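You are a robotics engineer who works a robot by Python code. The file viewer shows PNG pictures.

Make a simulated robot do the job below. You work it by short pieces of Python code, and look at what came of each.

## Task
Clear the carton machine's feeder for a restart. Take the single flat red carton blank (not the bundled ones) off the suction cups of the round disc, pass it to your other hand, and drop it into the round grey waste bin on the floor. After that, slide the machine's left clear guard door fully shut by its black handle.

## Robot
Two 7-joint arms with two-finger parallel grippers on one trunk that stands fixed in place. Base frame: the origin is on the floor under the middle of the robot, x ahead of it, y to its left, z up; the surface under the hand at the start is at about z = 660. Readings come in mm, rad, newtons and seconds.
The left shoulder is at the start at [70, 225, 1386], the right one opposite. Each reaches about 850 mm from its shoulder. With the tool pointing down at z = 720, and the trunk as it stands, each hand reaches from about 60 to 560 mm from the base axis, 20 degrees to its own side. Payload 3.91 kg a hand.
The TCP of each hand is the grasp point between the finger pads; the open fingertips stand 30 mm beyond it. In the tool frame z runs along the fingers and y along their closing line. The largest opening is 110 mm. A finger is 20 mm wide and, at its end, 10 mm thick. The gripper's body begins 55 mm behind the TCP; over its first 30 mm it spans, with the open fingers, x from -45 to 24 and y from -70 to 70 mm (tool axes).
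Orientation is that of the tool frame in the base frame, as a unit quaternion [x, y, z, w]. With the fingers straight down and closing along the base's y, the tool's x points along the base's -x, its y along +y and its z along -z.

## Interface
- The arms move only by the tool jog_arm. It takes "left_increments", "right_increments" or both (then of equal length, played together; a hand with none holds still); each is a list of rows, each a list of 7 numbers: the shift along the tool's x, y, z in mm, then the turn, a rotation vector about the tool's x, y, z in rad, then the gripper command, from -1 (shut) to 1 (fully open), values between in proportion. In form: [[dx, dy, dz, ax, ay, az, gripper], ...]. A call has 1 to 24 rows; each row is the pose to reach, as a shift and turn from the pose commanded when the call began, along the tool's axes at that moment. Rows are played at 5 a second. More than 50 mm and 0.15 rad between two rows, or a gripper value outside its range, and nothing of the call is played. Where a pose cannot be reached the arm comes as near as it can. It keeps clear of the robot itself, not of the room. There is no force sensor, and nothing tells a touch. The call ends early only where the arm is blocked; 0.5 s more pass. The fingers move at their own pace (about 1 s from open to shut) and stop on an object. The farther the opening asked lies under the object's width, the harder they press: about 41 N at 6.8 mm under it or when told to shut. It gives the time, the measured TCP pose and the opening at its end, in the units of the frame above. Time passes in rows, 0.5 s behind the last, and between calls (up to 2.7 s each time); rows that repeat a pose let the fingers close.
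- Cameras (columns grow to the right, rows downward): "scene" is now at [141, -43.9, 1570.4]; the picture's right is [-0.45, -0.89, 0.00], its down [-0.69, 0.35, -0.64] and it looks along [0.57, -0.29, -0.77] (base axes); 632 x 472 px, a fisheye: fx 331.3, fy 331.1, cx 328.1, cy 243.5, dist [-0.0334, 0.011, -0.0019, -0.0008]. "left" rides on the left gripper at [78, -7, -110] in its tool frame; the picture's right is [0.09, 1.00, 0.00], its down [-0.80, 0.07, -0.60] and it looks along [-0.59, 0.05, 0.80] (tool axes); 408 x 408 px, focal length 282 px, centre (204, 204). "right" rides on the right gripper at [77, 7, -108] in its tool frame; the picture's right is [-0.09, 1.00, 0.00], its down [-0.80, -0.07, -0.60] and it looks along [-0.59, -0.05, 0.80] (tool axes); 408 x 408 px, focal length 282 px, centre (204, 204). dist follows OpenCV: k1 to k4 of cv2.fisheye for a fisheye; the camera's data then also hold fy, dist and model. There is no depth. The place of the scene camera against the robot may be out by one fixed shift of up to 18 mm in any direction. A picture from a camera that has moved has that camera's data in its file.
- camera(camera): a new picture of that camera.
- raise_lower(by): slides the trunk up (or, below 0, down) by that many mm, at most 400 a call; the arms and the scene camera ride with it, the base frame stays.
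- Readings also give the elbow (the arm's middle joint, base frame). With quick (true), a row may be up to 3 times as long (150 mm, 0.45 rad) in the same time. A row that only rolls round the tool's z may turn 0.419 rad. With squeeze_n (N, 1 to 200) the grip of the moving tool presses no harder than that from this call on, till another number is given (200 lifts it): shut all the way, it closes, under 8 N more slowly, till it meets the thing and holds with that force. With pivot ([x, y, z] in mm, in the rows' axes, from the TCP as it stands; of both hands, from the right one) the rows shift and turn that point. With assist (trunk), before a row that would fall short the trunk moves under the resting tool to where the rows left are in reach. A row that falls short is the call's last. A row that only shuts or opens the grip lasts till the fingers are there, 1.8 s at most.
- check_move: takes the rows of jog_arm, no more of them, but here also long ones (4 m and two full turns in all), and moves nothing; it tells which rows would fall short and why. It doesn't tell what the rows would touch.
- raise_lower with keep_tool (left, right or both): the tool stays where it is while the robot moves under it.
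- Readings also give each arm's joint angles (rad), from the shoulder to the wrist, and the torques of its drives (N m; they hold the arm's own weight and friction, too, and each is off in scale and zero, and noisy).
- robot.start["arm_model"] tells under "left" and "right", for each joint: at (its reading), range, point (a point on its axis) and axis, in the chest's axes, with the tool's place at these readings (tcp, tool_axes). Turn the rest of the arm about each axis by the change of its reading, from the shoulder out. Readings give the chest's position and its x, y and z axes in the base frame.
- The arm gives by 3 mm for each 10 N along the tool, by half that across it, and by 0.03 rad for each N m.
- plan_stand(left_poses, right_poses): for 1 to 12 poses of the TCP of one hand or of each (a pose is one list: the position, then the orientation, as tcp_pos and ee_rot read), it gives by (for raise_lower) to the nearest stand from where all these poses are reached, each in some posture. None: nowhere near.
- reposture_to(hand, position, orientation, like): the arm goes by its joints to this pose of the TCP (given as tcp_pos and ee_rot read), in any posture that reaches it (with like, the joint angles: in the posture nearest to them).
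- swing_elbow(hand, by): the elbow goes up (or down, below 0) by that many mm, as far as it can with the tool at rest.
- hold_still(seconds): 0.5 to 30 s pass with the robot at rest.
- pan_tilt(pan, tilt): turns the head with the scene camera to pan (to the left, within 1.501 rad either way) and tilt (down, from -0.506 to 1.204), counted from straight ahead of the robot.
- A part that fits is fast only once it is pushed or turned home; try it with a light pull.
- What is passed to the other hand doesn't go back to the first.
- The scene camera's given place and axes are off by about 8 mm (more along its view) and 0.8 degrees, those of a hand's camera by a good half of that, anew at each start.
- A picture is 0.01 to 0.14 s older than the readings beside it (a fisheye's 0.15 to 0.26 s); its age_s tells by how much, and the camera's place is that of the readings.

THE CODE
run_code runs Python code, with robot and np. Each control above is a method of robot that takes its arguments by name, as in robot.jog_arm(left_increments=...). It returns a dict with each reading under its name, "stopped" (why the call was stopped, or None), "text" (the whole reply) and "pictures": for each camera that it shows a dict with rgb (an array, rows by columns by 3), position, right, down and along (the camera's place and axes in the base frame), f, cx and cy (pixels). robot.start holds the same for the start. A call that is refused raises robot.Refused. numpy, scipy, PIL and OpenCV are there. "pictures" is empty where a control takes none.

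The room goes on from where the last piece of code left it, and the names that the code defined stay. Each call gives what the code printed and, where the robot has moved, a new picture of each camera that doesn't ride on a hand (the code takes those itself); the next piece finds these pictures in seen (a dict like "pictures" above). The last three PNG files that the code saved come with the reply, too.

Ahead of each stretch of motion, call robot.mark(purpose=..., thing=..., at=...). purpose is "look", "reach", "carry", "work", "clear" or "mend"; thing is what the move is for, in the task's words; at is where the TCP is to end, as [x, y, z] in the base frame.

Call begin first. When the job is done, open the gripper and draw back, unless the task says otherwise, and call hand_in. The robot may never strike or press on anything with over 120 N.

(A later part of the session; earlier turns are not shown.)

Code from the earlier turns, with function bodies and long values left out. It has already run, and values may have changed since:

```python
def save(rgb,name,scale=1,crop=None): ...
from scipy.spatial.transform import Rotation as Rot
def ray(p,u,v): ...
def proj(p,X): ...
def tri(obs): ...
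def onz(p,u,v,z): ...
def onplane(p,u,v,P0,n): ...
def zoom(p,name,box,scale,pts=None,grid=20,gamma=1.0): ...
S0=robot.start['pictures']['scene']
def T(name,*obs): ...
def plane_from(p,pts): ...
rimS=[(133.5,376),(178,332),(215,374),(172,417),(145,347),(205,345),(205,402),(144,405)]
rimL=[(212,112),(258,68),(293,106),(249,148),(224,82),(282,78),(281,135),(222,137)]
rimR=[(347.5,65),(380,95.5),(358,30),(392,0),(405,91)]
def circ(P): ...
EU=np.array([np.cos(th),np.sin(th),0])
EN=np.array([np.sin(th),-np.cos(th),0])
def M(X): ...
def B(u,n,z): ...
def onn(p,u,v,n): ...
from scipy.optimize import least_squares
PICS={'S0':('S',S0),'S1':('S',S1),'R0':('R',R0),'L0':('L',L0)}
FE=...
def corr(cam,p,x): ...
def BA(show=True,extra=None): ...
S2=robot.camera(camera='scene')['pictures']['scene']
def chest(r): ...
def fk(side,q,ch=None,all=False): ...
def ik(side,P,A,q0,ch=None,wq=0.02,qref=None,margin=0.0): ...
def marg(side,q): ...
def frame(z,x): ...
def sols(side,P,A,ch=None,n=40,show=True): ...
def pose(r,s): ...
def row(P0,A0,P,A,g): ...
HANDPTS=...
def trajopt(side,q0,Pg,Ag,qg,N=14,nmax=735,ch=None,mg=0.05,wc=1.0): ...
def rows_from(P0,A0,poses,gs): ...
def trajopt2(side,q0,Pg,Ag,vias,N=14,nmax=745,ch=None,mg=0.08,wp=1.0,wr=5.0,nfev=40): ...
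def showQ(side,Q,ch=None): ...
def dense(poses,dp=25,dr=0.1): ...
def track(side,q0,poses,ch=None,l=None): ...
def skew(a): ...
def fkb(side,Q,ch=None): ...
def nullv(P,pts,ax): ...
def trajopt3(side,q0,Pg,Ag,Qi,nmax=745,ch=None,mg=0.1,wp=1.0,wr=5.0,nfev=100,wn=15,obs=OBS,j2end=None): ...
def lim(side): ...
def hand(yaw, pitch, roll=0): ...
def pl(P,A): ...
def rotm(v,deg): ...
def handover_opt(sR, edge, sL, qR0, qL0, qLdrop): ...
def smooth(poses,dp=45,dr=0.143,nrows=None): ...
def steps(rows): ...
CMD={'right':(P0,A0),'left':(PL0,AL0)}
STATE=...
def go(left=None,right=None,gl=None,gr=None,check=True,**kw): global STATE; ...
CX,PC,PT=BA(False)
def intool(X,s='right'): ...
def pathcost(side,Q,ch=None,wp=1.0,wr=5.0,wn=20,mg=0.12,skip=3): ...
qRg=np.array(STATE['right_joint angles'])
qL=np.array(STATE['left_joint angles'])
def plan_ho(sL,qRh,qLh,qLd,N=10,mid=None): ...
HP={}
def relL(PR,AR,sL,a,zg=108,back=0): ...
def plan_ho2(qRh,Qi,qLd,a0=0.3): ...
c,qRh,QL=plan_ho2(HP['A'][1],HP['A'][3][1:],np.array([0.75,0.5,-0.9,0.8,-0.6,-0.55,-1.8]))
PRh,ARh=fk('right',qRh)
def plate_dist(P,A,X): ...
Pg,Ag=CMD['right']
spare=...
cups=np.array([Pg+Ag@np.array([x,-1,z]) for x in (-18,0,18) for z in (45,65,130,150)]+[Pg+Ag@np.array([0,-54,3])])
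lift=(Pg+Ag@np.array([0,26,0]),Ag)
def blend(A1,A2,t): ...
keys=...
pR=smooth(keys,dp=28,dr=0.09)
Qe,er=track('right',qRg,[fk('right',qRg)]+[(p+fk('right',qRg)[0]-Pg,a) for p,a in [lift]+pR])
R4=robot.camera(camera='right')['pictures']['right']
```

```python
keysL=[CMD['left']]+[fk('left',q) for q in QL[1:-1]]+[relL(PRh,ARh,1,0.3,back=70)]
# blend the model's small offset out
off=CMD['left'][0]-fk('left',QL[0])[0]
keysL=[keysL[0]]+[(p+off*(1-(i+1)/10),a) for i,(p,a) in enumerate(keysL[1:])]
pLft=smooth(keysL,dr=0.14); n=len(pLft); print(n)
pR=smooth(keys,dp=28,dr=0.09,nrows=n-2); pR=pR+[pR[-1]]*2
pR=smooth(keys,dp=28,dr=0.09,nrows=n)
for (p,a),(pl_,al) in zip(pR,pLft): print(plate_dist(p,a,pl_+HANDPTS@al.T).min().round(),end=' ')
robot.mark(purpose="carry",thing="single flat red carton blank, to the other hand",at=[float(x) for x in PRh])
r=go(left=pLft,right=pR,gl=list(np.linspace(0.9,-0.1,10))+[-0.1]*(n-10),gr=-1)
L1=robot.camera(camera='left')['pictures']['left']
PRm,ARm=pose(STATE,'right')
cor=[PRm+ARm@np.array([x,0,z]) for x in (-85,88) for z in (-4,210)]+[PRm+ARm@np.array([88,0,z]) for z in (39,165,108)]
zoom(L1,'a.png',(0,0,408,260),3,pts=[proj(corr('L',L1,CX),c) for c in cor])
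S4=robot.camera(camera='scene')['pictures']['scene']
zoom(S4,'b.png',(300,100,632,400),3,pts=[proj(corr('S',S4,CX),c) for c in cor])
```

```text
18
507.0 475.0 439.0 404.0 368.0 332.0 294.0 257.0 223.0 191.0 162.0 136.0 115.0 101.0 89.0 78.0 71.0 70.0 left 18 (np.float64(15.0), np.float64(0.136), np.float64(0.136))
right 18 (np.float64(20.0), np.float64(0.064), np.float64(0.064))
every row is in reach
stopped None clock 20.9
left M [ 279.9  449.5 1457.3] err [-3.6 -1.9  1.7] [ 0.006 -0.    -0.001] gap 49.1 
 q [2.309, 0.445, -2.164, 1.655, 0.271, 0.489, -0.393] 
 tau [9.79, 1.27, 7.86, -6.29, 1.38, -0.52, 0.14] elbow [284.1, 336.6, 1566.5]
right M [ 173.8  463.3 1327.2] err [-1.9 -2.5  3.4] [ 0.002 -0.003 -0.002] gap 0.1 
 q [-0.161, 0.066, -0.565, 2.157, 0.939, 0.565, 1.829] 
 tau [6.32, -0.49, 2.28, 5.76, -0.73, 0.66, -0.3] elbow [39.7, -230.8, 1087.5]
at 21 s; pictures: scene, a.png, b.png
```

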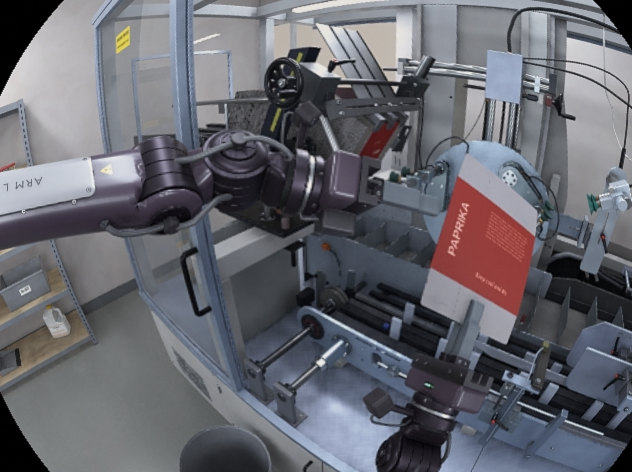

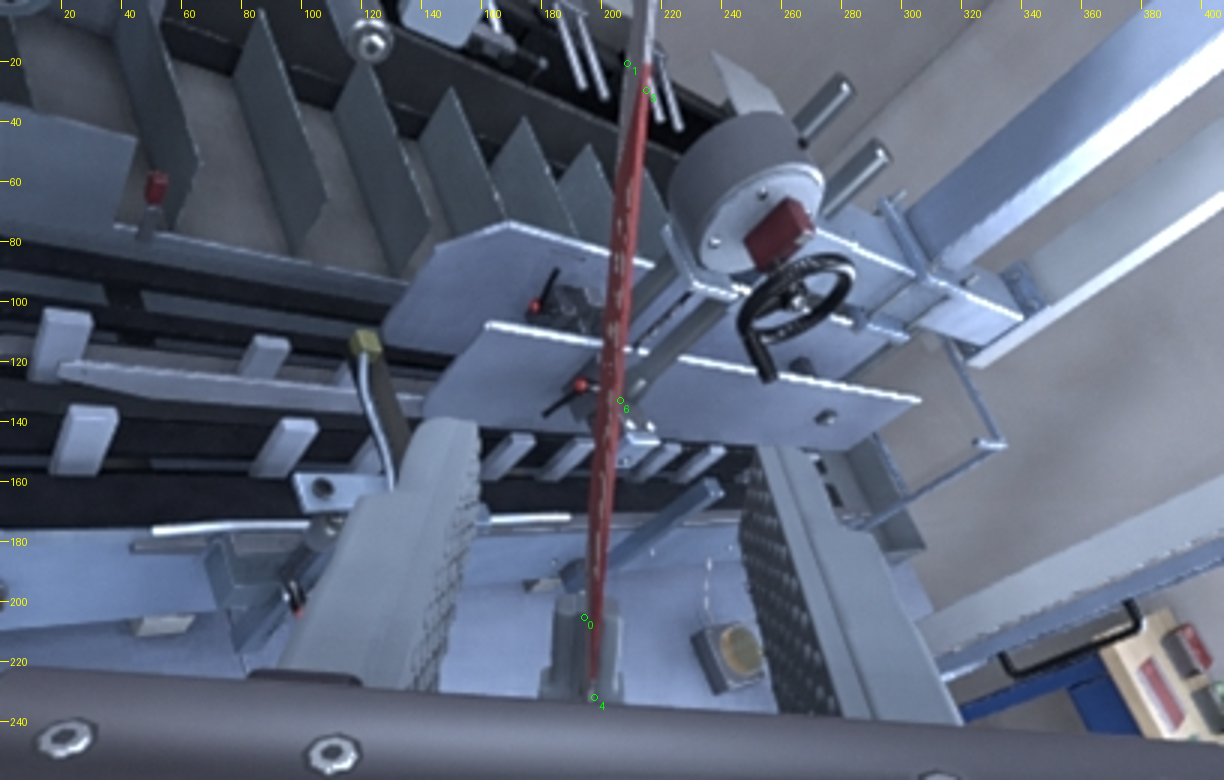

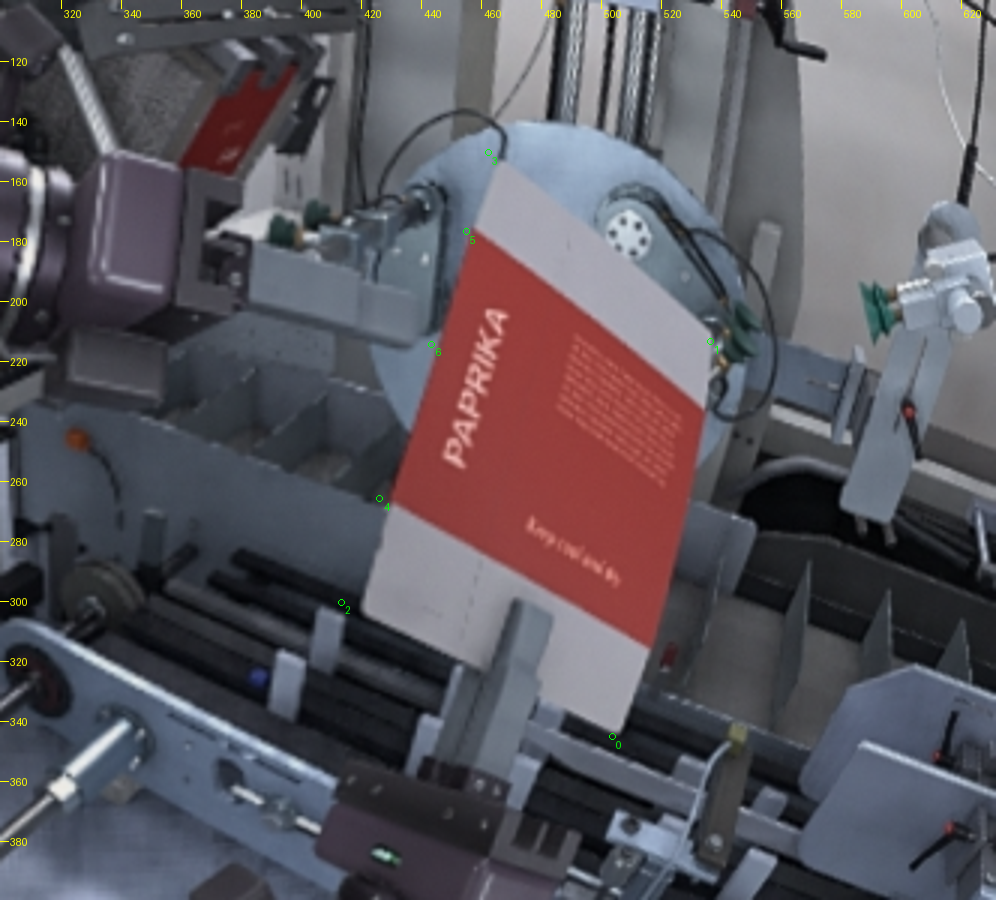

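```python
PICS['L1']=('L',L1); PICS['S4']=('S',S4)
FE['ycube']['L1']=(121.5,114); FE['hole']['L1']=(107,162.3); FE['reddot']['L1']=(98.5,203); FE['rdot3']['L1']=(192.7,127.5)
FE['redblk']['L1']=(51.3,61.5); FE['rodup']['L1']=(123.5,13.5); FE['wrod']['L1']=(50.5,176)
CX,PC,PT=BA(False); print(CX)
for n in ('ycube','hole','reddot','rdot3','redblk','rodup','wrod'): print(n,(proj(PC['L1'],PT[n])-FE[n]['L1']).round(1))
PLm,ALm=pose(STATE,'left')
print('tips',[proj(PC['L1'],PLm+ALm@np.array([x,y,30])).round(1) for x in (10,-10) for y in (-24.5,24.5)])
print('left in right frame',ARm.T@(PLm-PRm),'\n',(ARm.T@ALm).round(3))
for nm,uv in (('near left',(420,303)),('red nl',(430.5,267.5)),('red fl',(457,175)),('far left',(465,152)),('near right',(506,345)),('far right',(537,213))):
    print(nm,(ARm.T@(onplane(PC['S4'],*uv,PRm,ARm[:,1])-PRm)).round(1))
g=L1['rgb'].astype(int)
for v in (30,80,130,180,215):
    u0=int(205-v*0.065); print(v,[(u,g[v,u,0]-g[v,u,1]) for u in range(u0,u0+15)])
for uv in ((216,30),(211,80),(206.3,130),(202,180),(199,215)):
    print(uv,(ALm.T@(onplane(PC['L1'],*uv,PRm+84*ARm[:,0],ARm[:,0])-PLm)).round(1))
zoom(L1,'a.png',(130,100,290,250),6)
```

```text
[ -0.142   0.573   7.96    0.004   0.006   0.003   0.005   2.305   2.115  -0.006   0.007  -0.002  -1.175   1.105 -10.96   -0.006  -0.006  -0.004   5.095
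   5.776 -11.777]
ycube [ 0.1 -0.4]
hole [ 0.  -0.3]
reddot [0.4 0.3]
rdot3 [ 0.2 -0. ]
redblk [-0.1  0.2]
rodup [-0.4  0.1]
wrod [0.1 0.4]
tips [array([161.4, 141. ]), array([252.6, 148.5]), array([161.4, 173.5]), array([245.9, 180. ])]
left in right frame [144.788  -0.404  86.126] 
 [[ 0.293 -0.002 -0.956]
 [-0.003  1.    -0.002]
 [ 0.956  0.003  0.293]]
near left [78.4 -0.  -3.8]
red nl [81.7 -0.  39.4]
red fl [ 85.8  -0.  169.2]
far left [ 83.2  -0.  210.8]
near right [-89.9  -0.   -2.9]
far right [-86.5   0.  211.5]
30 [(203, np.int64(-5)), (204, np.int64(-3)), (205, np.int64(-3)), (206, np.int64(-3)), (207, np.int64(-2)), (208, np.int64(-2)), (209, np.int64(-2)), (210, np.int64(0)), (211, np.int64(7)), (212, np.int64(22)), (213, np.int64(44)), (214, np.int64(60)), (215, np.int64(51)), (216, np.int64(23)), (217, np.int64(0))]
80 [(199, np.int64(-12)), (200, np.int64(-13)), (201, np.int64(-11)), (202, np.int64(-3)), (203, np.int64(11)), (204, np.int64(24)), (205, np.int64(31)), (206, np.int64(32)), (207, np.int64(32)), (208, np.int64(39)), (209, np.int64(52)), (210, np.int64(58)), (211, np.int64(42)), (212, np.int64(16)), (213, np.int64(-2))]
130 [(196, np.int64(0)), (197, np.int64(-2)), (198, np.int64(2)), (199, np.int64(13)), (200, np.int64(24)), (201, np.int64(28)), (202, np.int64(26)), (203, np.int64(25)), (204, np.int64(34)), (205, np.int64(44)), (206, np.int64(43)), (207, np.int64(24)), (208, np.int64(4)), (209, np.int64(-6)), (210, np.int64(-10))]
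180 [(193, np.int64(-20)), (194, np.int64(-17)), (195, np.int64(-7)), (196, np.int64(8)), (197, np.int64(18)), (198, np.int64(20)), (199, np.int64(21)), (200, np.int64(32)), (201, np.int64(37)), (202, np.int64(23)), (203, np.int64(0)), (204, np.int64(-14)), (205, np.int64(-18)), (206, np.int64(-19)), (207, np.int64(-18))]
215 [(191, np.int64(-7)), (192, np.int64(-7)), (193, np.int64(-7)), (194, np.int64(-5)), (195, np.int64(-1)), (196, np.int64(11)), (197, np.int64(27)), (198, np.int64(33)), (199, np.int64(22)), (200, np.int64(4)), (201, np.int64(-8)), (202, np.int64(-12)), (203, np.int64(-13)), (204, np.int64(-13)), (205, np.int64(-14))]
(216, 30) [58.2  1.  81.4]
(211, 80) [32.6  0.6 73.6]
(206.3, 130) [ 4.1  0.4 64.8]
(202, 180) [-27.8   0.4  55. ]
(199, 215) [-52.7   0.4  47.4]
at 21 s; pictures: a.png
```

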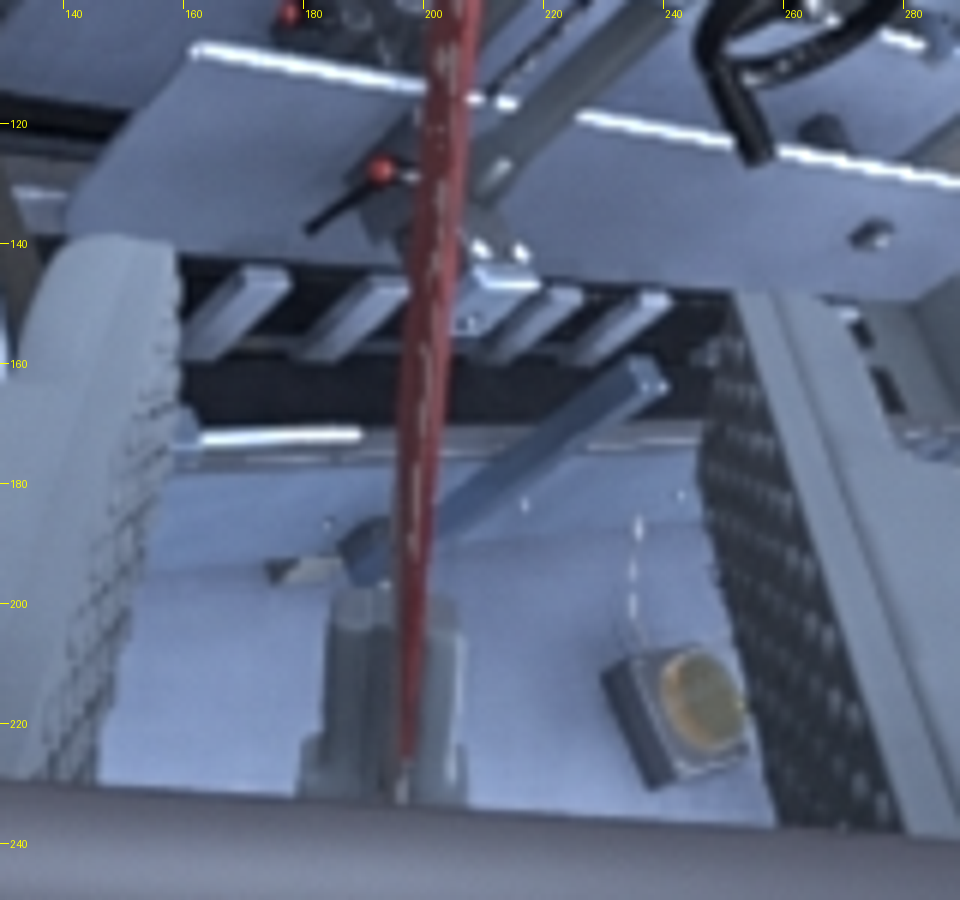

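```python
Pc,Ac=CMD['left']
ps=[(Pc+Ac@np.array([0,0.9,z]),Ac) for z in (18,42,62,71,71)]
robot.mark(purpose="reach",thing="single flat red carton blank, to take it from the right hand",at=[float(x) for x in ps[-1][0]])
r=go(left=ps,gl=[-0.1,-0.1,-0.1,-0.1,-1])
print(r['right_finger_gap'],r['right_tcp_pos'],r['right_joint torques'])
L2=robot.camera(camera='left')['pictures']['left']
zoom(L2,'a.png',(0,0,408,260),3)
S5=robot.camera(camera='scene')['pictures']['scene']
zoom(S5,'b.png',(300,100,632,400),3)
```

```text
left 5 (np.float64(24.0), np.float64(0.0), np.float64(0.0))
every row is in reach
stopped None clock 23.2
left M [ 237.4  500.8 1437.8] err [-1.3 -2.2  1.6] [0.    0.001 0.001] gap 0.3 
 q [2.231, 0.258, -2.124, 1.532, 0.274, 0.403, -0.368] 
 tau [10.32, 2.23, 7.7, -6.08, 1.33, -0.53, 0.13] elbow [308.6, 285.3, 1559.5]
0.1 [449.3, -211.0, 1326.2] [6.25, -0.52, 2.23, 6.08, -0.74, 0.74, -0.36]
at 23 s; pictures: scene, a.png, b.png
```

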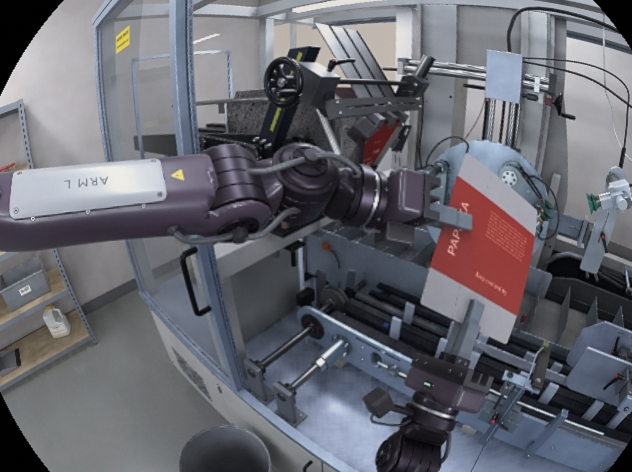

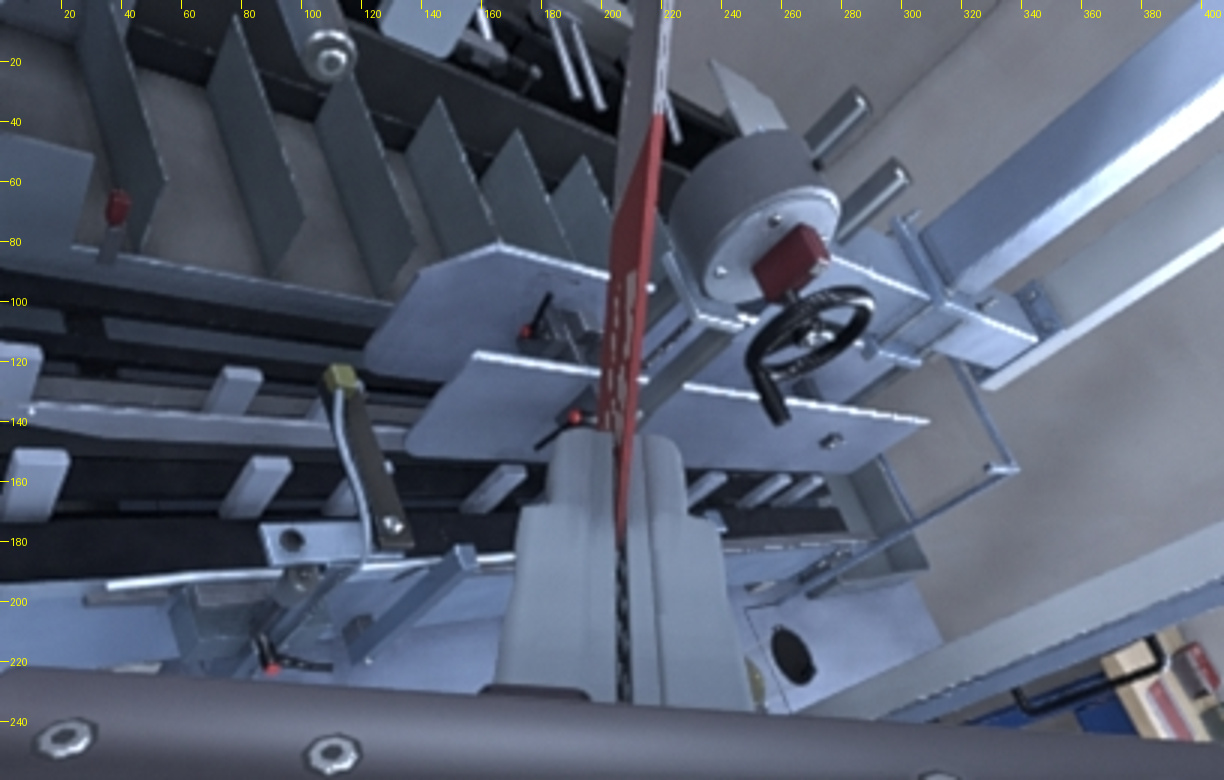

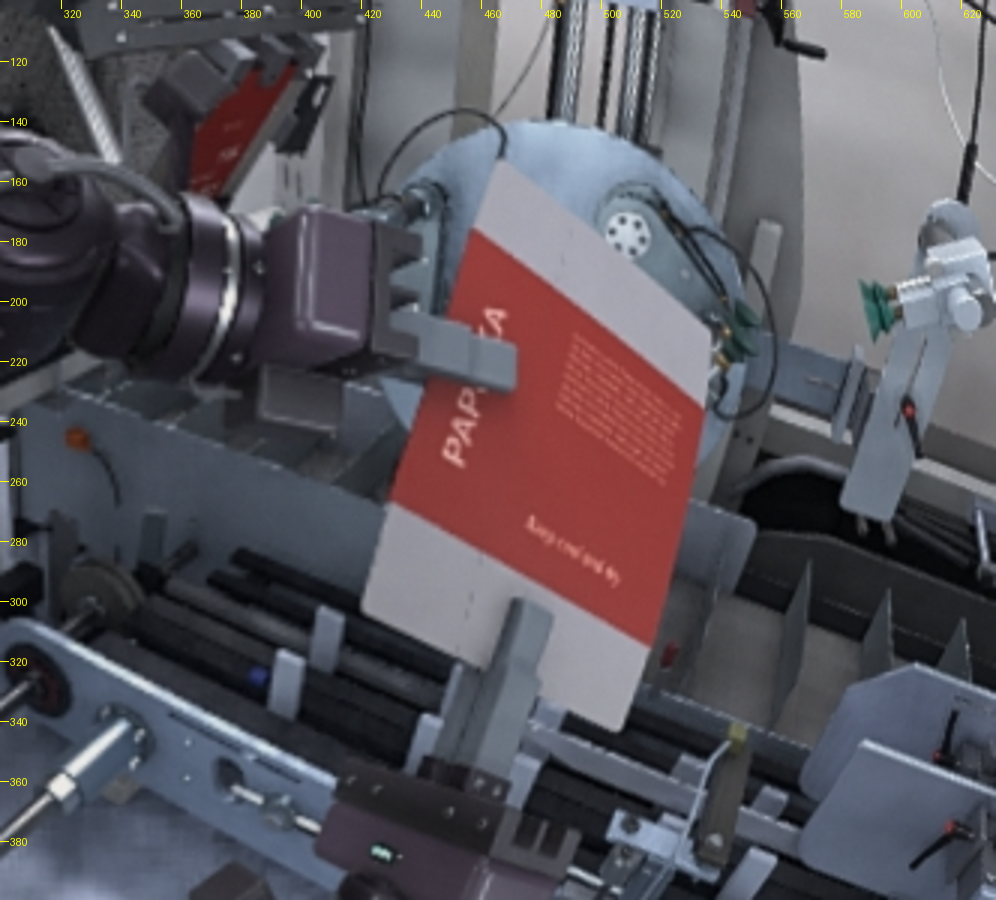

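```python
for z in (470,485,500,515,530):
    print(z,[ (c.round(),round(rr)) for c,rr in [circ(np.array([onz(p,u,v,z) for u,v in pts])) for p,pts in ((PC['S0'],rimS),(PC['L0'],rimL),(PC['R0'],rimR))]])
for z in (600,690): print('panel end',M(onz(PC['S0'],477,398,z)),M(onz(PC['S0'],470,432,z)))
print('base',[onz(PC['S0'],u,v,300).round() for u,v in ((282,468),(322,447),(357,448),(383,462))])
for n in ('hfootT','hfootB','hbendT','hbendB','dfoot'): print(n,M(PT[n]))
zoom(S0,'a.png',(380,340,560,472),6,gamma=0.7)
zoom(S2,'b.png',(400,230,560,400),6,gamma=0.8)
```

```text
470 [(array([671., 315.]), 168), (array([667., 312.]), 167), (array([668., 320.]), 169)]
485 [(array([663., 310.]), 166), (array([662., 309.]), 165), (array([665., 311.]), 167)]
500 [(array([656., 305.]), 163), (array([657., 306.]), 163), (array([662., 302.]), 165)]
515 [(array([649., 300.]), 161), (array([653., 303.]), 161), (array([659., 294.]), 163)]
530 [(array([642., 295.]), 159), (array([648., 300.]), 159), (array([656., 285.]), 160)]
panel end [-297.639  453.485  600.   ] [-293.691  341.443  600.   ]
panel end [-262.008  423.269  690.   ] [-258.433  321.818  690.   ]
base [array([230.,  97., 300.]), array([243., -70., 300.]), array([ 180., -179.,  300.]), array([  84., -233.,  300.])]
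hfootT [ 790.072  434.201 1225.081]
hfootB [ 790.003  434.63  1043.126]
hbendT [ 795.04  396.66 1219.26]
hbendB [ 782.337  392.37  1052.005]
dfoot [771.418 434.181 679.255]
at 23 s; pictures: a.png, b.png
```

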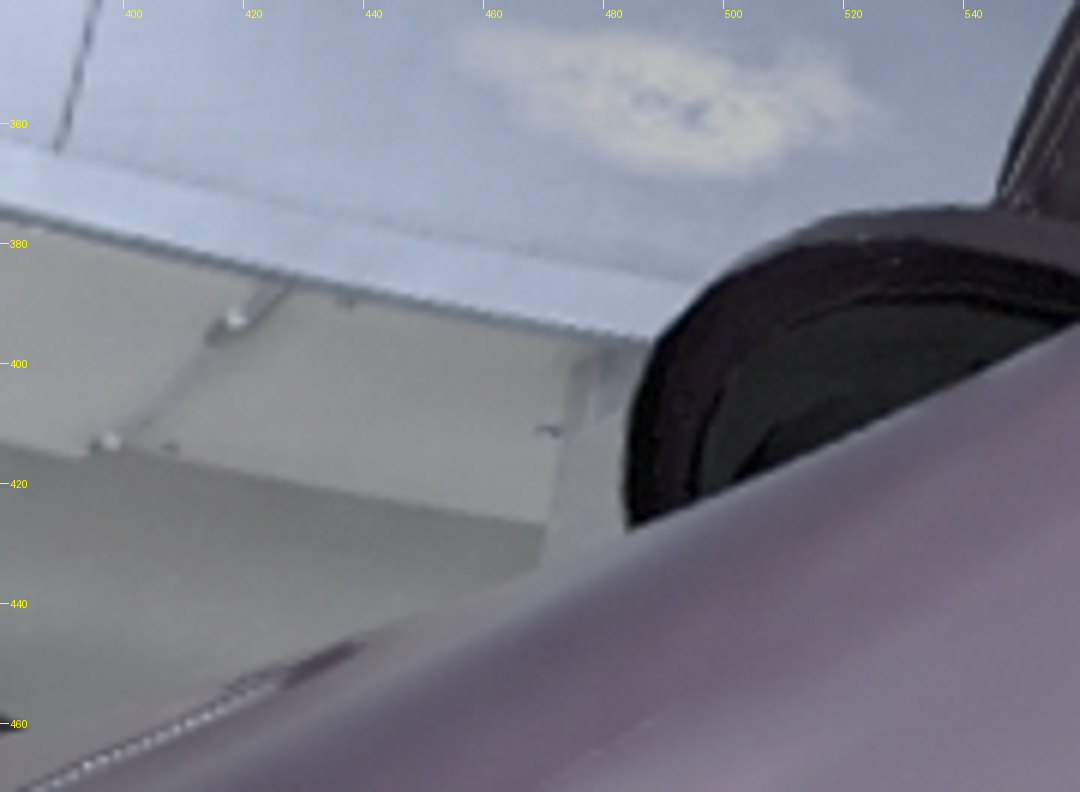

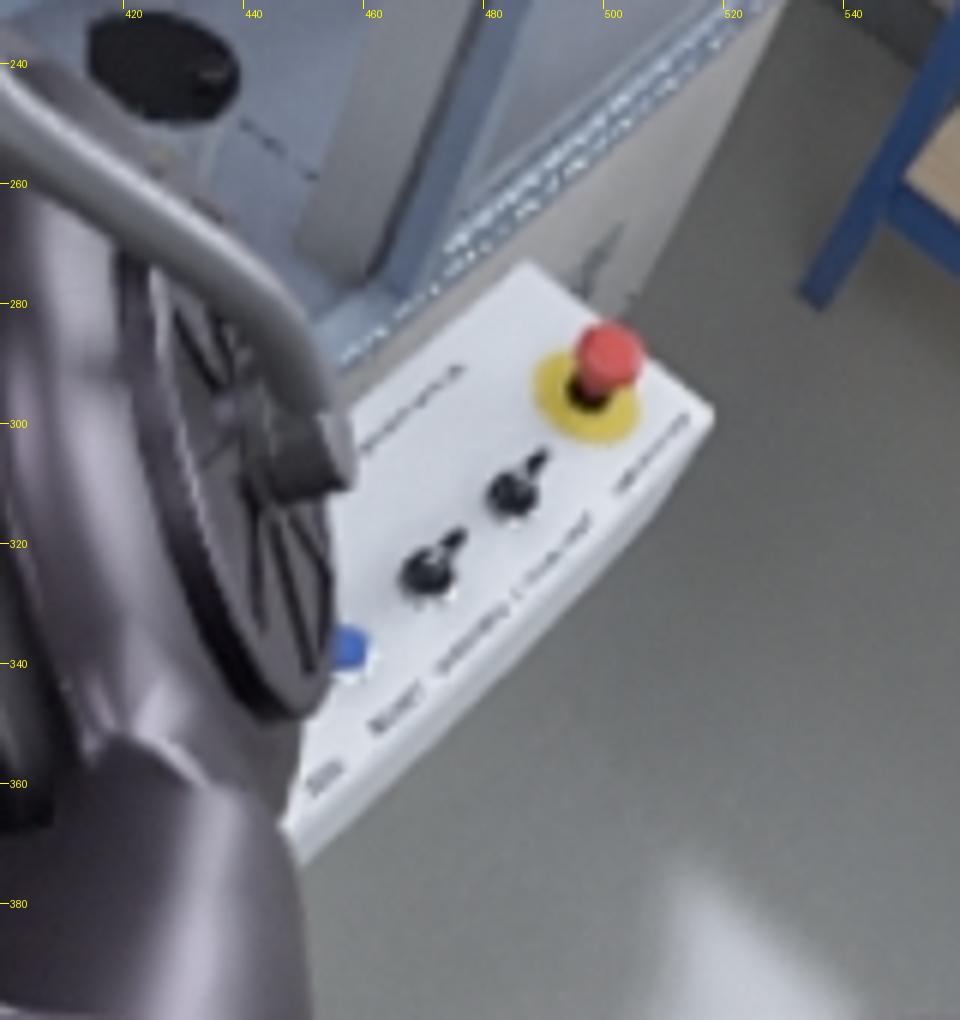

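```python
J4MIN=0.45; J2MIN=-0.1
PLm,ALm=pose(STATE,'left'); PRm,ARm=pose(STATE,'right')
BLK=np.array([ALm.T@(PRm+ARm@np.array([x,0,z])-PLm) for x in (84,-88) for z in (-4,211)]); print(BLK)
BIN=np.array([660,308,492.])
def opt_path(side,q0,qg,Pg,Ag,N=10,extra=None,ch=None,wpos=0.5,wrot=50,**kw):
    lo,hi=lim(side).T; Qi=np.array([q0+(qg-q0)*(i+1)/N for i in range(N)])
    def f(v):
        Q=np.vstack([q0,v.reshape(N,7)]); out,P,A,pts=pathcost(side,Q,ch,**kw)
        out+=[(P[-1]-Pg)*wpos,Rot.from_matrix(A[-1].T@Ag).as_rotvec()*wrot]
        if extra: out+=extra(Q,P,A,pts)
        return np.concatenate(out)
    s=least_squares(f,np.clip(Qi,lo+1e-3,hi-1e-3).ravel(),bounds=(np.tile(lo,N),np.tile(hi,N)),max_nfev=150)
    return np.vstack([q0,s.x.reshape(N,7)]),s.cost
qLh=np.array(STATE['left_joint angles']); qRh=np.array(STATE['right_joint angles'])
Adrop=hand(5,-73,180); cb=Adrop@BLK.mean(0); print('blank centre offset',cb,(BLK@Adrop.T).round())
Pdrop=np.array([BIN[0]-cb[0],BIN[1]-cb[1],935.])
def exL(Q,P,A,pts):
    H=P[:,None]+np.einsum('nij,kj->nki',A,np.vstack([BLK,HANDPTS])); u=H@EU; n=H@EN
    lim_n=np.where(u<500,700,700-(u-500)*2.0).clip(340,700)
    return [np.maximum(0,n-lim_n).ravel()/10]
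QLd,c=opt_path('left',qLh,np.array([0.9,0.5,-1.1,0.8,-0.7,-0.5,-1.7]),Pdrop,Adrop,extra=exL); print(c); showQ('left',QLd)
backR=(CMD['right'][0]-60*CMD['right'][1][:,2],CMD['right'][1])
qRb=track('right',qRh,dense([fk('right',qRh),(fk('right',qRh)[0]-60*ARm[:,2],fk('right',qRh)[1])])[0])[0][-1]; print(qRb)
def exR(Q,P,A,pts):
    H=P[:,None]+np.einsum('nij,kj->nki',A,HANDPTS*[1,0.8,1]); n=H@EN
    return [np.maximum(0,n-np.clip(340+(H[...,2]-850)*0.8,340,520)).ravel()/10,np.maximum(0,-170-H[-1]@EU)/10,np.maximum(0,0.05-Q[3:,1])*10]
QRp,c=opt_path('right',qRb,np.array([-0.85,0.15,0,1.45,0,-0.2,2.2]),np.array([150,-255,800.]),hand(0,-60,130),extra=exR,wpos=0.1,wrot=0.5,wr=3); print(c); showQ('right',QRp)
```

```text
[[-104.577   -0.563  -36.416]
 [ 100.72     0.203   27.438]
 [-155.66    -0.615  127.824]
 [  49.637    0.15   191.677]]
blank centre offset [ -3.577  -0.106 -82.27 ] [[-110.   -9.    4.]
 [ 104.    9.    3.]
 [-111.   -9. -168.]
 [ 103.    9. -169.]]
14.410571932405492
[ 2.23  0.26 -2.12  1.53  0.27  0.4  -0.37] [ 234.  498. 1440.] [-0.62  0.73 -0.28] [0.29 0.54 0.79] [ 310.  285. 1558.]
[ 2.24  0.38 -2.24  1.78  0.24  0.13 -0.49] [ 275.  467. 1372.] [-0.47  0.84 -0.29] [0.36 0.48 0.8 ] [ 301.  322. 1552.]
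[ 2.21  0.47 -2.35  1.94  0.23 -0.12 -0.6 ] [ 314.  436. 1306.] [-0.28  0.91 -0.31] [0.41 0.41 0.82] [ 299.  347. 1538.]
[ 2.15  0.51 -2.44  2.04  0.21 -0.37 -0.67] [ 353.  406. 1243.] [-0.08  0.93 -0.35] [0.44 0.35 0.83] [ 303.  359. 1521.]
[ 2.09  0.51 -2.5   2.07  0.12 -0.59 -0.65] [ 392.  376. 1185.] [ 0.13  0.89 -0.43] [0.47 0.33 0.82] [ 310.  362. 1506.]
[ 2.04  0.51 -2.49  2.05 -0.12 -0.7  -0.49] [ 433.  345. 1134.] [ 0.31  0.78 -0.54] [0.5  0.35 0.79] [ 318.  359. 1492.]
[ 1.98  0.5  -2.47  1.96 -0.39 -0.65 -0.33] [ 478.  315. 1088.] [ 0.41  0.62 -0.67] [0.56 0.4  0.72] [ 324.  358. 1478.]
[ 1.92  0.49 -2.48  1.81 -0.55 -0.48 -0.28] [ 527.  285. 1048.] [ 0.43  0.44 -0.79] [0.64 0.47 0.61] [ 329.  356. 1464.]
[ 1.85  0.48 -2.51  1.6  -0.59 -0.25 -0.34] [ 579.  261. 1009.] [ 0.39  0.29 -0.87] [0.71 0.52 0.48] [ 336.  353. 1444.]
[ 1.73  0.45 -2.54  1.31 -0.54 -0.01 -0.48] [634. 250. 972.] [ 0.31  0.22 -0.92] [0.73 0.56 0.38] [ 345.  346. 1413.]
[ 1.55  0.37 -2.57  0.9  -0.48  0.29 -0.6 ] [690. 244. 935.] [ 0.23  0.19 -0.96] [0.74 0.61 0.29] [ 354.  324. 1362.]
len 740.7692339074144 rot 1.9205481096892996
[-0.282  0.044 -0.654  2.121  0.996  0.737  1.866]
5.014286376784143
[-0.28  0.04 -0.65  2.12  1.    0.74  1.87] [ 166.  417. 1288.] [0.09 0.74 0.67] [ 0.68 -0.54  0.5 ] [   3. -226. 1093.]
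[-0.43  0.08 -0.65  2.11  1.03  0.77  1.97] [ 143.  405. 1238.] [0.15 0.78 0.61] [ 0.69 -0.52  0.5 ] [ -40. -236. 1107.]
[-0.56  0.1  -0.63  2.08  1.06  0.8   2.08] [ 120.  392. 1189.] [0.2  0.82 0.54] [ 0.7  -0.51  0.51] [ -75. -242. 1123.]
[-0.67  0.1  -0.59  2.02  1.08  0.82  2.19] [  98.  380. 1139.] [0.25 0.85 0.47] [ 0.71 -0.49  0.5 ] [-101. -245. 1140.]
[-0.75  0.1  -0.55  1.94  1.09  0.83  2.31] [  74.  367. 1090.] [0.3  0.87 0.39] [ 0.72 -0.48  0.5 ] [-121. -246. 1155.]
[-0.81  0.1  -0.51  1.84  1.09  0.84  2.41] [  51.  354. 1042.] [0.35 0.89 0.31] [ 0.73 -0.46  0.5 ] [-134. -245. 1166.]
[-0.84  0.09 -0.46  1.72  1.07  0.84  2.5 ] [ 27. 341. 993.] [0.39 0.89 0.22] [ 0.74 -0.45  0.5 ] [-141. -243. 1173.]
[-0.86  0.08 -0.42  1.6   1.05  0.85  2.58] [  3. 327. 945.] [0.44 0.89 0.12] [ 0.75 -0.44  0.49] [-144. -241. 1176.]
[-0.85  0.07 -0.38  1.45  1.01  0.86  2.65] [-22. 314. 897.] [0.47 0.88 0.03] [ 0.77 -0.42  0.48] [-142. -238. 1174.]
[-0.82  0.06 -0.34  1.29  0.96  0.88  2.7 ] [-46. 301. 849.] [ 0.5   0.86 -0.07] [ 0.78 -0.41  0.48] [-136. -236. 1167.]
[-0.77  0.05 -0.3   1.11  0.91  0.91  2.74] [-71. 288. 802.] [ 0.52  0.83 -0.17] [ 0.79 -0.4   0.47] [-124. -233. 1157.]
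len 556.1176946422117 rot 0.9945070721066535
at 23 s; pictures: none, as the robot has not moved
```

```python
Pc,Ac=CMD['right']
ps=[(Pc-z*Ac[:,2],Ac) for z in (0,15,38,60)]
robot.mark(purpose="clear",thing="single flat red carton blank (right hand lets go)",at=[float(x) for x in ps[-1][0]])
r=go(right=ps,gr=[-0.3,-0.3,-0.3,-0.3])
print(r['left_finger_gap'],r['left_tcp_pos'])
qRb=np.array(r['right_joint angles'])
def exR(Q,P,A,pts):
    H=P[:,None]+np.einsum('nij,kj->nki',A,HANDPTS*[1,0.8,1]); n=H@EN
    return [np.maximum(0,n-np.clip(340+(H[...,2]-850)*0.8,340,520)).ravel()/10,np.maximum(0,-170-H[-1]@EU)/10,np.maximum(0,0.12-Q[3:,1])*10,(Q[-1,4:]-[0.3,0.1,2.0])*1.5,[max(0,pts[-1,5,1]+255)/10]]
QRp,c=opt_path('right',qRb,np.array([-0.85,0.15,0,1.45,0,-0.2,2.2]),np.array([150,-260,800.]),hand(0,-60,130),extra=exR,wpos=0.1,wrot=0.3,wr=3); print(c); showQ('right',QRp)
def keys_from(side,Q,ch=None,end=None):
    off=CMD[side][0]-fk(side,Q[0],ch)[0]; N=len(Q)-1
    k=[CMD[side]]+[(p+off*(1-(i+1)/N),a) for i,(p,a) in enumerate(fk(side,q,ch) for q in Q[1:])]
    if end is not None: k[-1]=end
    return k
kL=keys_from('left',QLd,end=(Pdrop,Adrop)); kR=keys_from('right',QRp)
pL_=smooth(kL,nrows=22); pR_=smooth(kR,nrows=22)
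print(robot.check_move(left_increments=rows_from(*CMD['left'],pL_,[-1]*22),right_increments=rows_from(*CMD['right'],pR_,[-1]*22))['text'])
print([int(np.linalg.norm((p+np.vstack([BLK,BLK[:2].mean(0),BLK[2:].mean(0),BLK[::2].mean(0)])@a.T)[:,None]-(q+HANDPTS*[1,.4,1]@b.T)[None],axis=2).min()) for (p,a),(q,b) in zip(pL_,pR_)])
```

```text
right 4 (np.float64(23.0), np.float64(0.0), np.float64(0.0))
every row is in reach
stopped None clock 25.3
right M [ 167.5  420.6 1283.8] err [-2.6 -0.8 -0. ] [ 0.     0.002 -0.003] gap 38.3 
 q [-0.284, 0.038, -0.646, 2.117, 0.99, 0.738, 1.871] 
 tau [4.89, -1.93, 1.51, 5.74, -0.65, 0.62, -0.36] elbow [1.3, -222.7, 1091.3]
0.2 [520.4, -191.7, 1437.6]
5.929245345292466
[-0.28  0.04 -0.65  2.12  0.99  0.74  1.87] [ 166.  419. 1287.] [0.09 0.74 0.67] [ 0.68 -0.54  0.5 ] [   2. -225. 1093.]
[-0.45  0.12 -0.65  2.15  1.01  0.71  1.91] [ 143.  407. 1236.] [0.2  0.79 0.58] [ 0.72 -0.52  0.46] [ -45. -249. 1110.]
[-0.6   0.19 -0.64  2.16  1.02  0.68  1.95] [ 120.  396. 1187.] [0.3  0.83 0.48] [ 0.75 -0.51  0.42] [ -83. -272. 1132.]
[-0.72  0.26 -0.62  2.14  1.03  0.64  2.  ] [  97.  384. 1137.] [0.39 0.85 0.35] [ 0.78 -0.51  0.37] [-111. -291. 1155.]
[-0.82  0.32 -0.59  2.1   1.02  0.59  2.04] [  73.  371. 1088.] [0.46 0.86 0.22] [ 0.8  -0.51  0.32] [-129. -308. 1178.]
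[-0.9   0.37 -0.57  2.05  1.    0.53  2.07] [  50.  358. 1039.] [0.52 0.85 0.07] [ 0.81 -0.52  0.26] [-141. -324. 1196.]
[-0.95  0.42 -0.55  1.99  0.97  0.45  2.1 ] [ 26. 345. 991.] [ 0.56  0.82 -0.08] [ 0.82 -0.54  0.21] [-146. -338. 1211.]
[-0.99  0.46 -0.54  1.93  0.92  0.37  2.12] [  1. 332. 943.] [ 0.58  0.78 -0.24] [ 0.81 -0.56  0.16] [-147. -350. 1221.]
[-1.    0.5  -0.53  1.85  0.85  0.28  2.14] [-23. 318. 896.] [ 0.58  0.71 -0.39] [ 0.8  -0.59  0.11] [-144. -361. 1226.]
[-0.99  0.54 -0.52  1.77  0.77  0.19  2.15] [-48. 305. 848.] [ 0.56  0.64 -0.53] [ 0.78 -0.62  0.08] [-139. -370. 1226.]
[-0.95  0.56 -0.53  1.68  0.67  0.09  2.17] [-73. 291. 801.] [ 0.52  0.54 -0.66] [ 0.75 -0.66  0.05] [-130. -376. 1221.]
len 556.0933672483467 rot 1.676660347414262
every row is in reach
[27, 34, 53, 78, 104, 132, 161, 192, 223, 255, 287, 317, 343, 371, 401, 433, 466, 502, 541, 580, 620, 657]
at 25 s; pictures: scene
```

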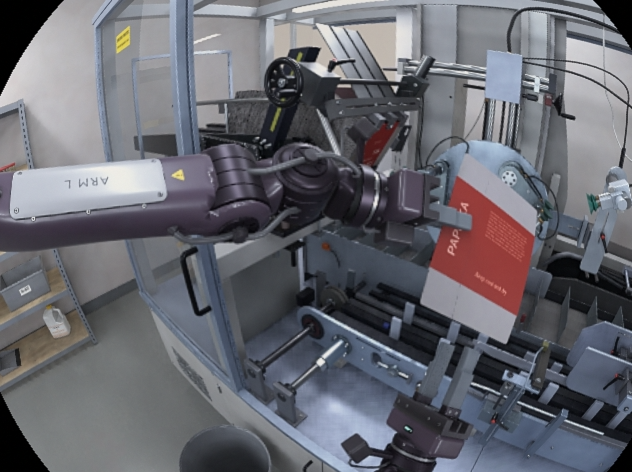

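```python
def panel_d(X,dz=300):
    u,n,z=X@EU,X@EN,X[...,2]-dz
    return np.sqrt(np.maximum(0,u+260)**2+np.maximum(0,220-n)**2+np.maximum(0,z-720)**2+1e-6)
def exR(Q,P,A,pts):
    H=P[:,None]+np.einsum('nij,kj->nki',A,HANDPTS*[1,0.8,1]); n=H@EN
    arm=np.vstack([pts[-1,3:],(pts[-1,3]+pts[-1,4])/2,P[-1]-100*A[-1][:,2]])
    return [np.maximum(0,n-np.clip(340+(H[...,2]-850)*0.8,340,520)).ravel()/10,np.maximum(0,150-panel_d(arm))/10,np.maximum(0,0.12-Q[3:,1])*10,(Q[-1,4:]-[0.3,0.1,2.0])*1.0]
QRp,c=opt_path('right',qRb,np.array([-0.85,0.15,0,1.45,0,-0.2,2.2]),np.array([165,-235,850.]),hand(0,-60,130),extra=exR,wpos=0.1,wrot=0.3,wr=3); print(c); showQ('right',QRp)
print([M(x).round() for x in fk('right',QRp[-1],all=True)[2][3:]])
kR=keys_from('right',QRp)
def ease(poses_keys,n,lead=0,tail=0,ein=2,eout=2):
    fine=[poses_keys[0]]+smooth(poses_keys,nrows=400); m=n-lead-tail
    v=np.ones(m); 
    for i in range(ein): v[i]=(i+1)/(ein+1)
    for i in range(eout): v[-1-i]=(i+1)/(eout+1)
    s=np.cumsum(v)/v.sum()
    return [fine[0]]*lead+[fine[int(round(400*x))] for x in s]+[fine[-1]]*tail
pL_=ease(kL,24,ein=4); pR_=ease(kR,24,tail=6,ein=1)
gx,gz=np.meshgrid(np.linspace(0,1,12),np.linspace(0,1,12))
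BG=(BLK[0]+gx.ravel()[:,None]*(BLK[1]-BLK[0])+gz.ravel()[:,None]*(BLK[2]-BLK[0]))
print([int(np.linalg.norm((p+BG@a.T)[:,None]-(q+HANDPTS*[1,.45,1]@b.T)[None],axis=2).min()) for (p,a),(q,b) in zip(pL_,pR_)])
rl,rr=rows_from(*CMD['left'],pL_,[-1]*24),rows_from(*CMD['right'],pR_,[-0.3]*24); print(steps(rl),steps(rr))
print(robot.check_move(left_increments=rl,right_increments=rr)['text'])
```

```text
4.601356020461613
[-0.28  0.04 -0.65  2.12  0.99  0.74  1.87] [ 166.  419. 1287.] [0.09 0.74 0.67] [ 0.68 -0.54  0.5 ] [   2. -225. 1093.]
[-0.43  0.07 -0.65  2.13  1.02  0.75  1.92] [ 146.  406. 1242.] [0.15 0.79 0.6 ] [ 0.7  -0.51  0.49] [ -38. -235. 1106.]
[-0.55  0.1  -0.65  2.11  1.05  0.76  1.99] [ 125.  393. 1197.] [0.2  0.83 0.52] [ 0.73 -0.48  0.48] [ -72. -243. 1122.]
[-0.66  0.12 -0.63  2.08  1.07  0.75  2.05] [ 105.  380. 1153.] [0.26 0.86 0.44] [ 0.76 -0.46  0.46] [-100. -249. 1140.]
[-0.75  0.13 -0.61  2.03  1.08  0.74  2.12] [  84.  367. 1109.] [0.3  0.89 0.34] [ 0.78 -0.44  0.44] [-121. -254. 1156.]
[-0.82  0.14 -0.59  1.97  1.09  0.72  2.18] [  63.  354. 1066.] [0.34 0.91 0.24] [ 0.81 -0.41  0.42] [-137. -257. 1171.]
[-0.88  0.15 -0.56  1.9   1.08  0.68  2.23] [  42.  340. 1022.] [0.38 0.92 0.13] [ 0.83 -0.4   0.39] [-148. -260. 1183.]
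[-0.92  0.16 -0.54  1.83  1.06  0.64  2.28] [ 20. 326. 979.] [0.4  0.91 0.02] [ 0.85 -0.38  0.37] [-155. -263. 1191.]
[-0.94  0.17 -0.52  1.74  1.03  0.6   2.31] [ -2. 312. 936.] [ 0.42  0.9  -0.1 ] [ 0.87 -0.37  0.34] [-159. -266. 1196.]
[-0.95  0.17 -0.5   1.65  0.99  0.55  2.35] [-24. 298. 894.] [ 0.43  0.88 -0.21] [ 0.88 -0.36  0.3 ] [-160. -268. 1198.]
[-0.94  0.18 -0.48  1.56  0.94  0.5   2.37] [-46. 284. 851.] [ 0.43  0.84 -0.33] [ 0.89 -0.36  0.27] [-159. -271. 1197.]
len 502.5834206046188 rot 1.1685653992164136
[array([-303.,   82., 1197.]), array([-137.,   70.,  965.]), array([-128.,  124.,  914.]), array([-104.,  171.,  896.])]
[44, 57, 68, 78, 92, 114, 142, 173, 207, 242, 279, 314, 342, 368, 397, 427, 454, 477, 498, 523, 550, 579, 599, 608]
(np.float64(35.4), np.float64(0.118), np.float64(0.119)) (np.float64(31.4), np.float64(0.077), np.float64(0.077))
every row is in reach
at 25 s; pictures: scene
```

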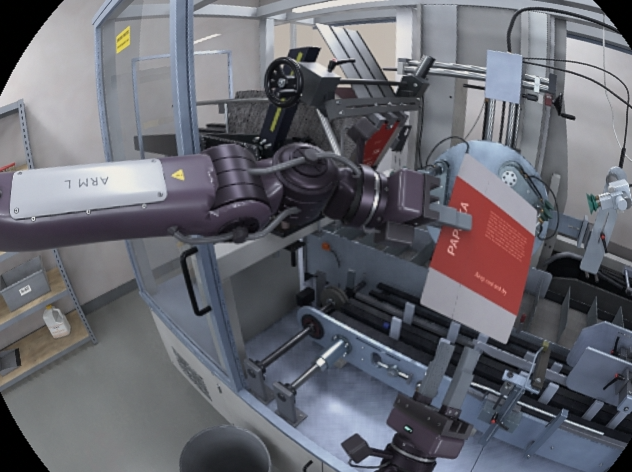

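```python
robot.mark(purpose="carry",thing="single flat red carton blank, to the round grey waste bin",at=[float(Pdrop[0]),float(Pdrop[1]),635.0])
r=go(left=pL_,right=pR_,gl=-1,gr=-0.3)
print(r['text'])
L3=robot.camera(camera='left')['pictures']['left']; R5=robot.camera(camera='right')['pictures']['right']
ring=[BIN+165*np.array([np.cos(a),np.sin(a),0]) for a in np.linspace(0,2*np.pi,12,endpoint=False)]
zoom(L3,'a.png',(0,0,408,260),3,pts=[proj(corr('L',L3,CX),c) for c in ring])
zoom(R5,'b.png',(0,0,408,260),2)
```

```text
left 24 (np.float64(35.4), np.float64(0.118), np.float64(0.119))
right 24 (np.float64(31.4), np.float64(0.077), np.float64(0.077))
every row is in reach
stopped None clock 31.2
left M [689.4 240.2 936.4] err [-0.3 -3.9  1.4] [-0.001 -0.001 -0.   ] gap 0.2 
 q [1.431, 0.49, -2.154, 0.869, -0.724, 0.122, -0.922] 
 tau [12.95, 0.91, 4.8, -3.15, 0.49, -0.09, 0.12] elbow [340.7, 351.5, 1336.6]
right M [-44.6 283.8 851.9] err [ 1.2 -0.1  0.6] [ 0.002 -0.003  0.001] gap 38.3 
 q [-0.939, 0.194, -0.496, 1.555, 0.962, 0.496, 2.391] 
 tau [-7.48, 1.36, 0.61, 2.61, 0.85, 0.73, -0.35] elbow [-158.8, -272.8, 1197.1]
clock: 31.2
left_tcp_pos: [660.6, 310.7, 936.4]
left_ee_rot: [0.988, 0.043, 0.148, -0.006]
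left_finger_gap: 0.2
left_joint angles: [1.431, 0.49, -2.154, 0.869, -0.724, 0.122, -0.922]
left_joint torques: [12.95, 0.91, 4.8, -3.15, 0.49, -0.09, 0.12]
left_elbow: [340.7, 351.5, 1336.6]
right_tcp_pos: [166.7, -234.0, 851.9]
right_ee_rot: [0.722, 0.376, 0.406, 0.415]
right_finger_gap: 38.3
right_joint angles: [-0.939, 0.194, -0.496, 1.555, 0.962, 0.496, 2.391]
right_joint torques: [-7.48, 1.36, 0.61, 2.61, 0.85, 0.73, -0.35]
right_elbow: [-158.8, -272.8, 1197.1]
left joints allow a turn about the tool's z of: [2.269, -6.283]
right joints allow a turn about the tool's z of: [1.047, -5.585]
trunk travel left (down, up): [-881.0, 59.0]
chest position: [3.0, 0.6, 1385.5]
chest axes: [[1.0, 0.0, -0.0023], [0.0, 1.0, -0.0006], [0.0023, 0.0006, 1.0]]
head pan, tilt: [-0.099, 0.497]
at 31 s; pictures: scene, a.png, b.png
```

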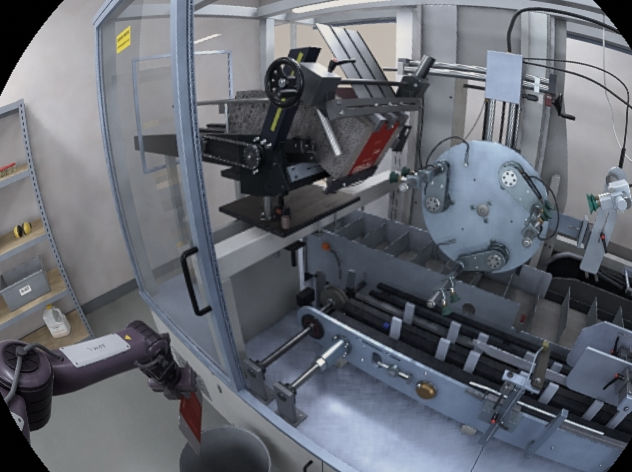

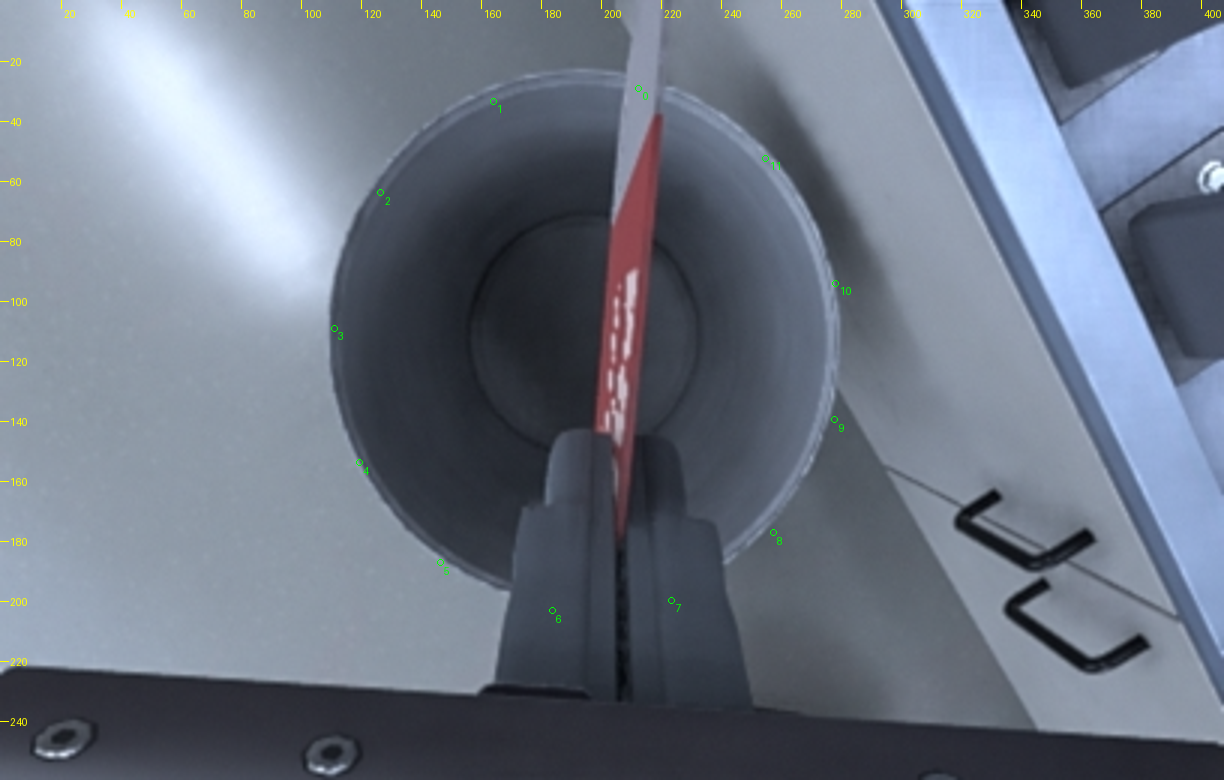

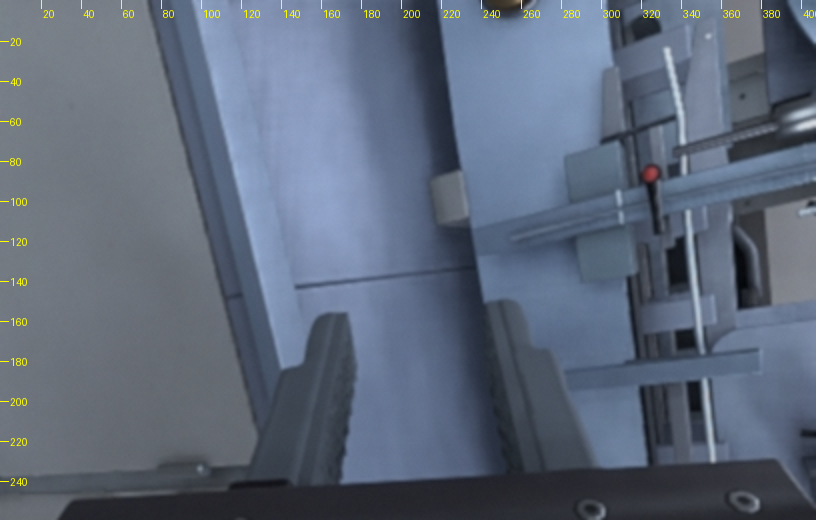

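```python
S6=seen['scene']
robot.mark(purpose="carry",thing="single flat red carton blank, into the round grey waste bin",at=[661.0,310.0,626.0])
r=robot.raise_lower(by=-310); STATE=r; print(r['text'])
for s in CMD: CMD[s]=(CMD[s][0]+[0,0,-310],CMD[s][1])
L4=robot.camera(camera='left')['pictures']['left']
zoom(L4,'a.png',(0,0,408,260),3,pts=[proj(corr('L',L4,CX),c) for c in ring])
```

```text
clock: 35.6
left_tcp_pos: [660.5, 308.9, 626.8]
left_ee_rot: [0.988, 0.043, 0.148, -0.006]
left_finger_gap: 0.2
left_joint angles: [1.433, 0.482, -2.169, 0.862, -0.717, 0.133, -0.911]
left_joint torques: [12.37, 0.13, 4.58, -4.0, 0.57, -0.07, 0.13]
left_elbow: [337.1, 351.1, 1029.6]
right_tcp_pos: [166.9, -235.0, 542.0]
right_ee_rot: [0.722, 0.376, 0.406, 0.415]
right_finger_gap: 38.3
right_joint angles: [-0.934, 0.195, -0.497, 1.546, 0.963, 0.496, 2.395]
right_joint torques: [-7.53, 0.82, 1.09, 2.36, 0.8, 0.71, -0.28]
right_elbow: [-154.6, -273.0, 886.7]
trunk travel left (down, up): [-571.0, 369.0]
chest position: [2.0, 1.4, 1077.4]
chest axes: [[1.0, 0.0, -0.0023], [0.0, 1.0, -0.0006], [0.0023, 0.0006, 1.0]]
head pan, tilt: [-0.099, 0.497]
at 36 s; pictures: scene, a.png
```

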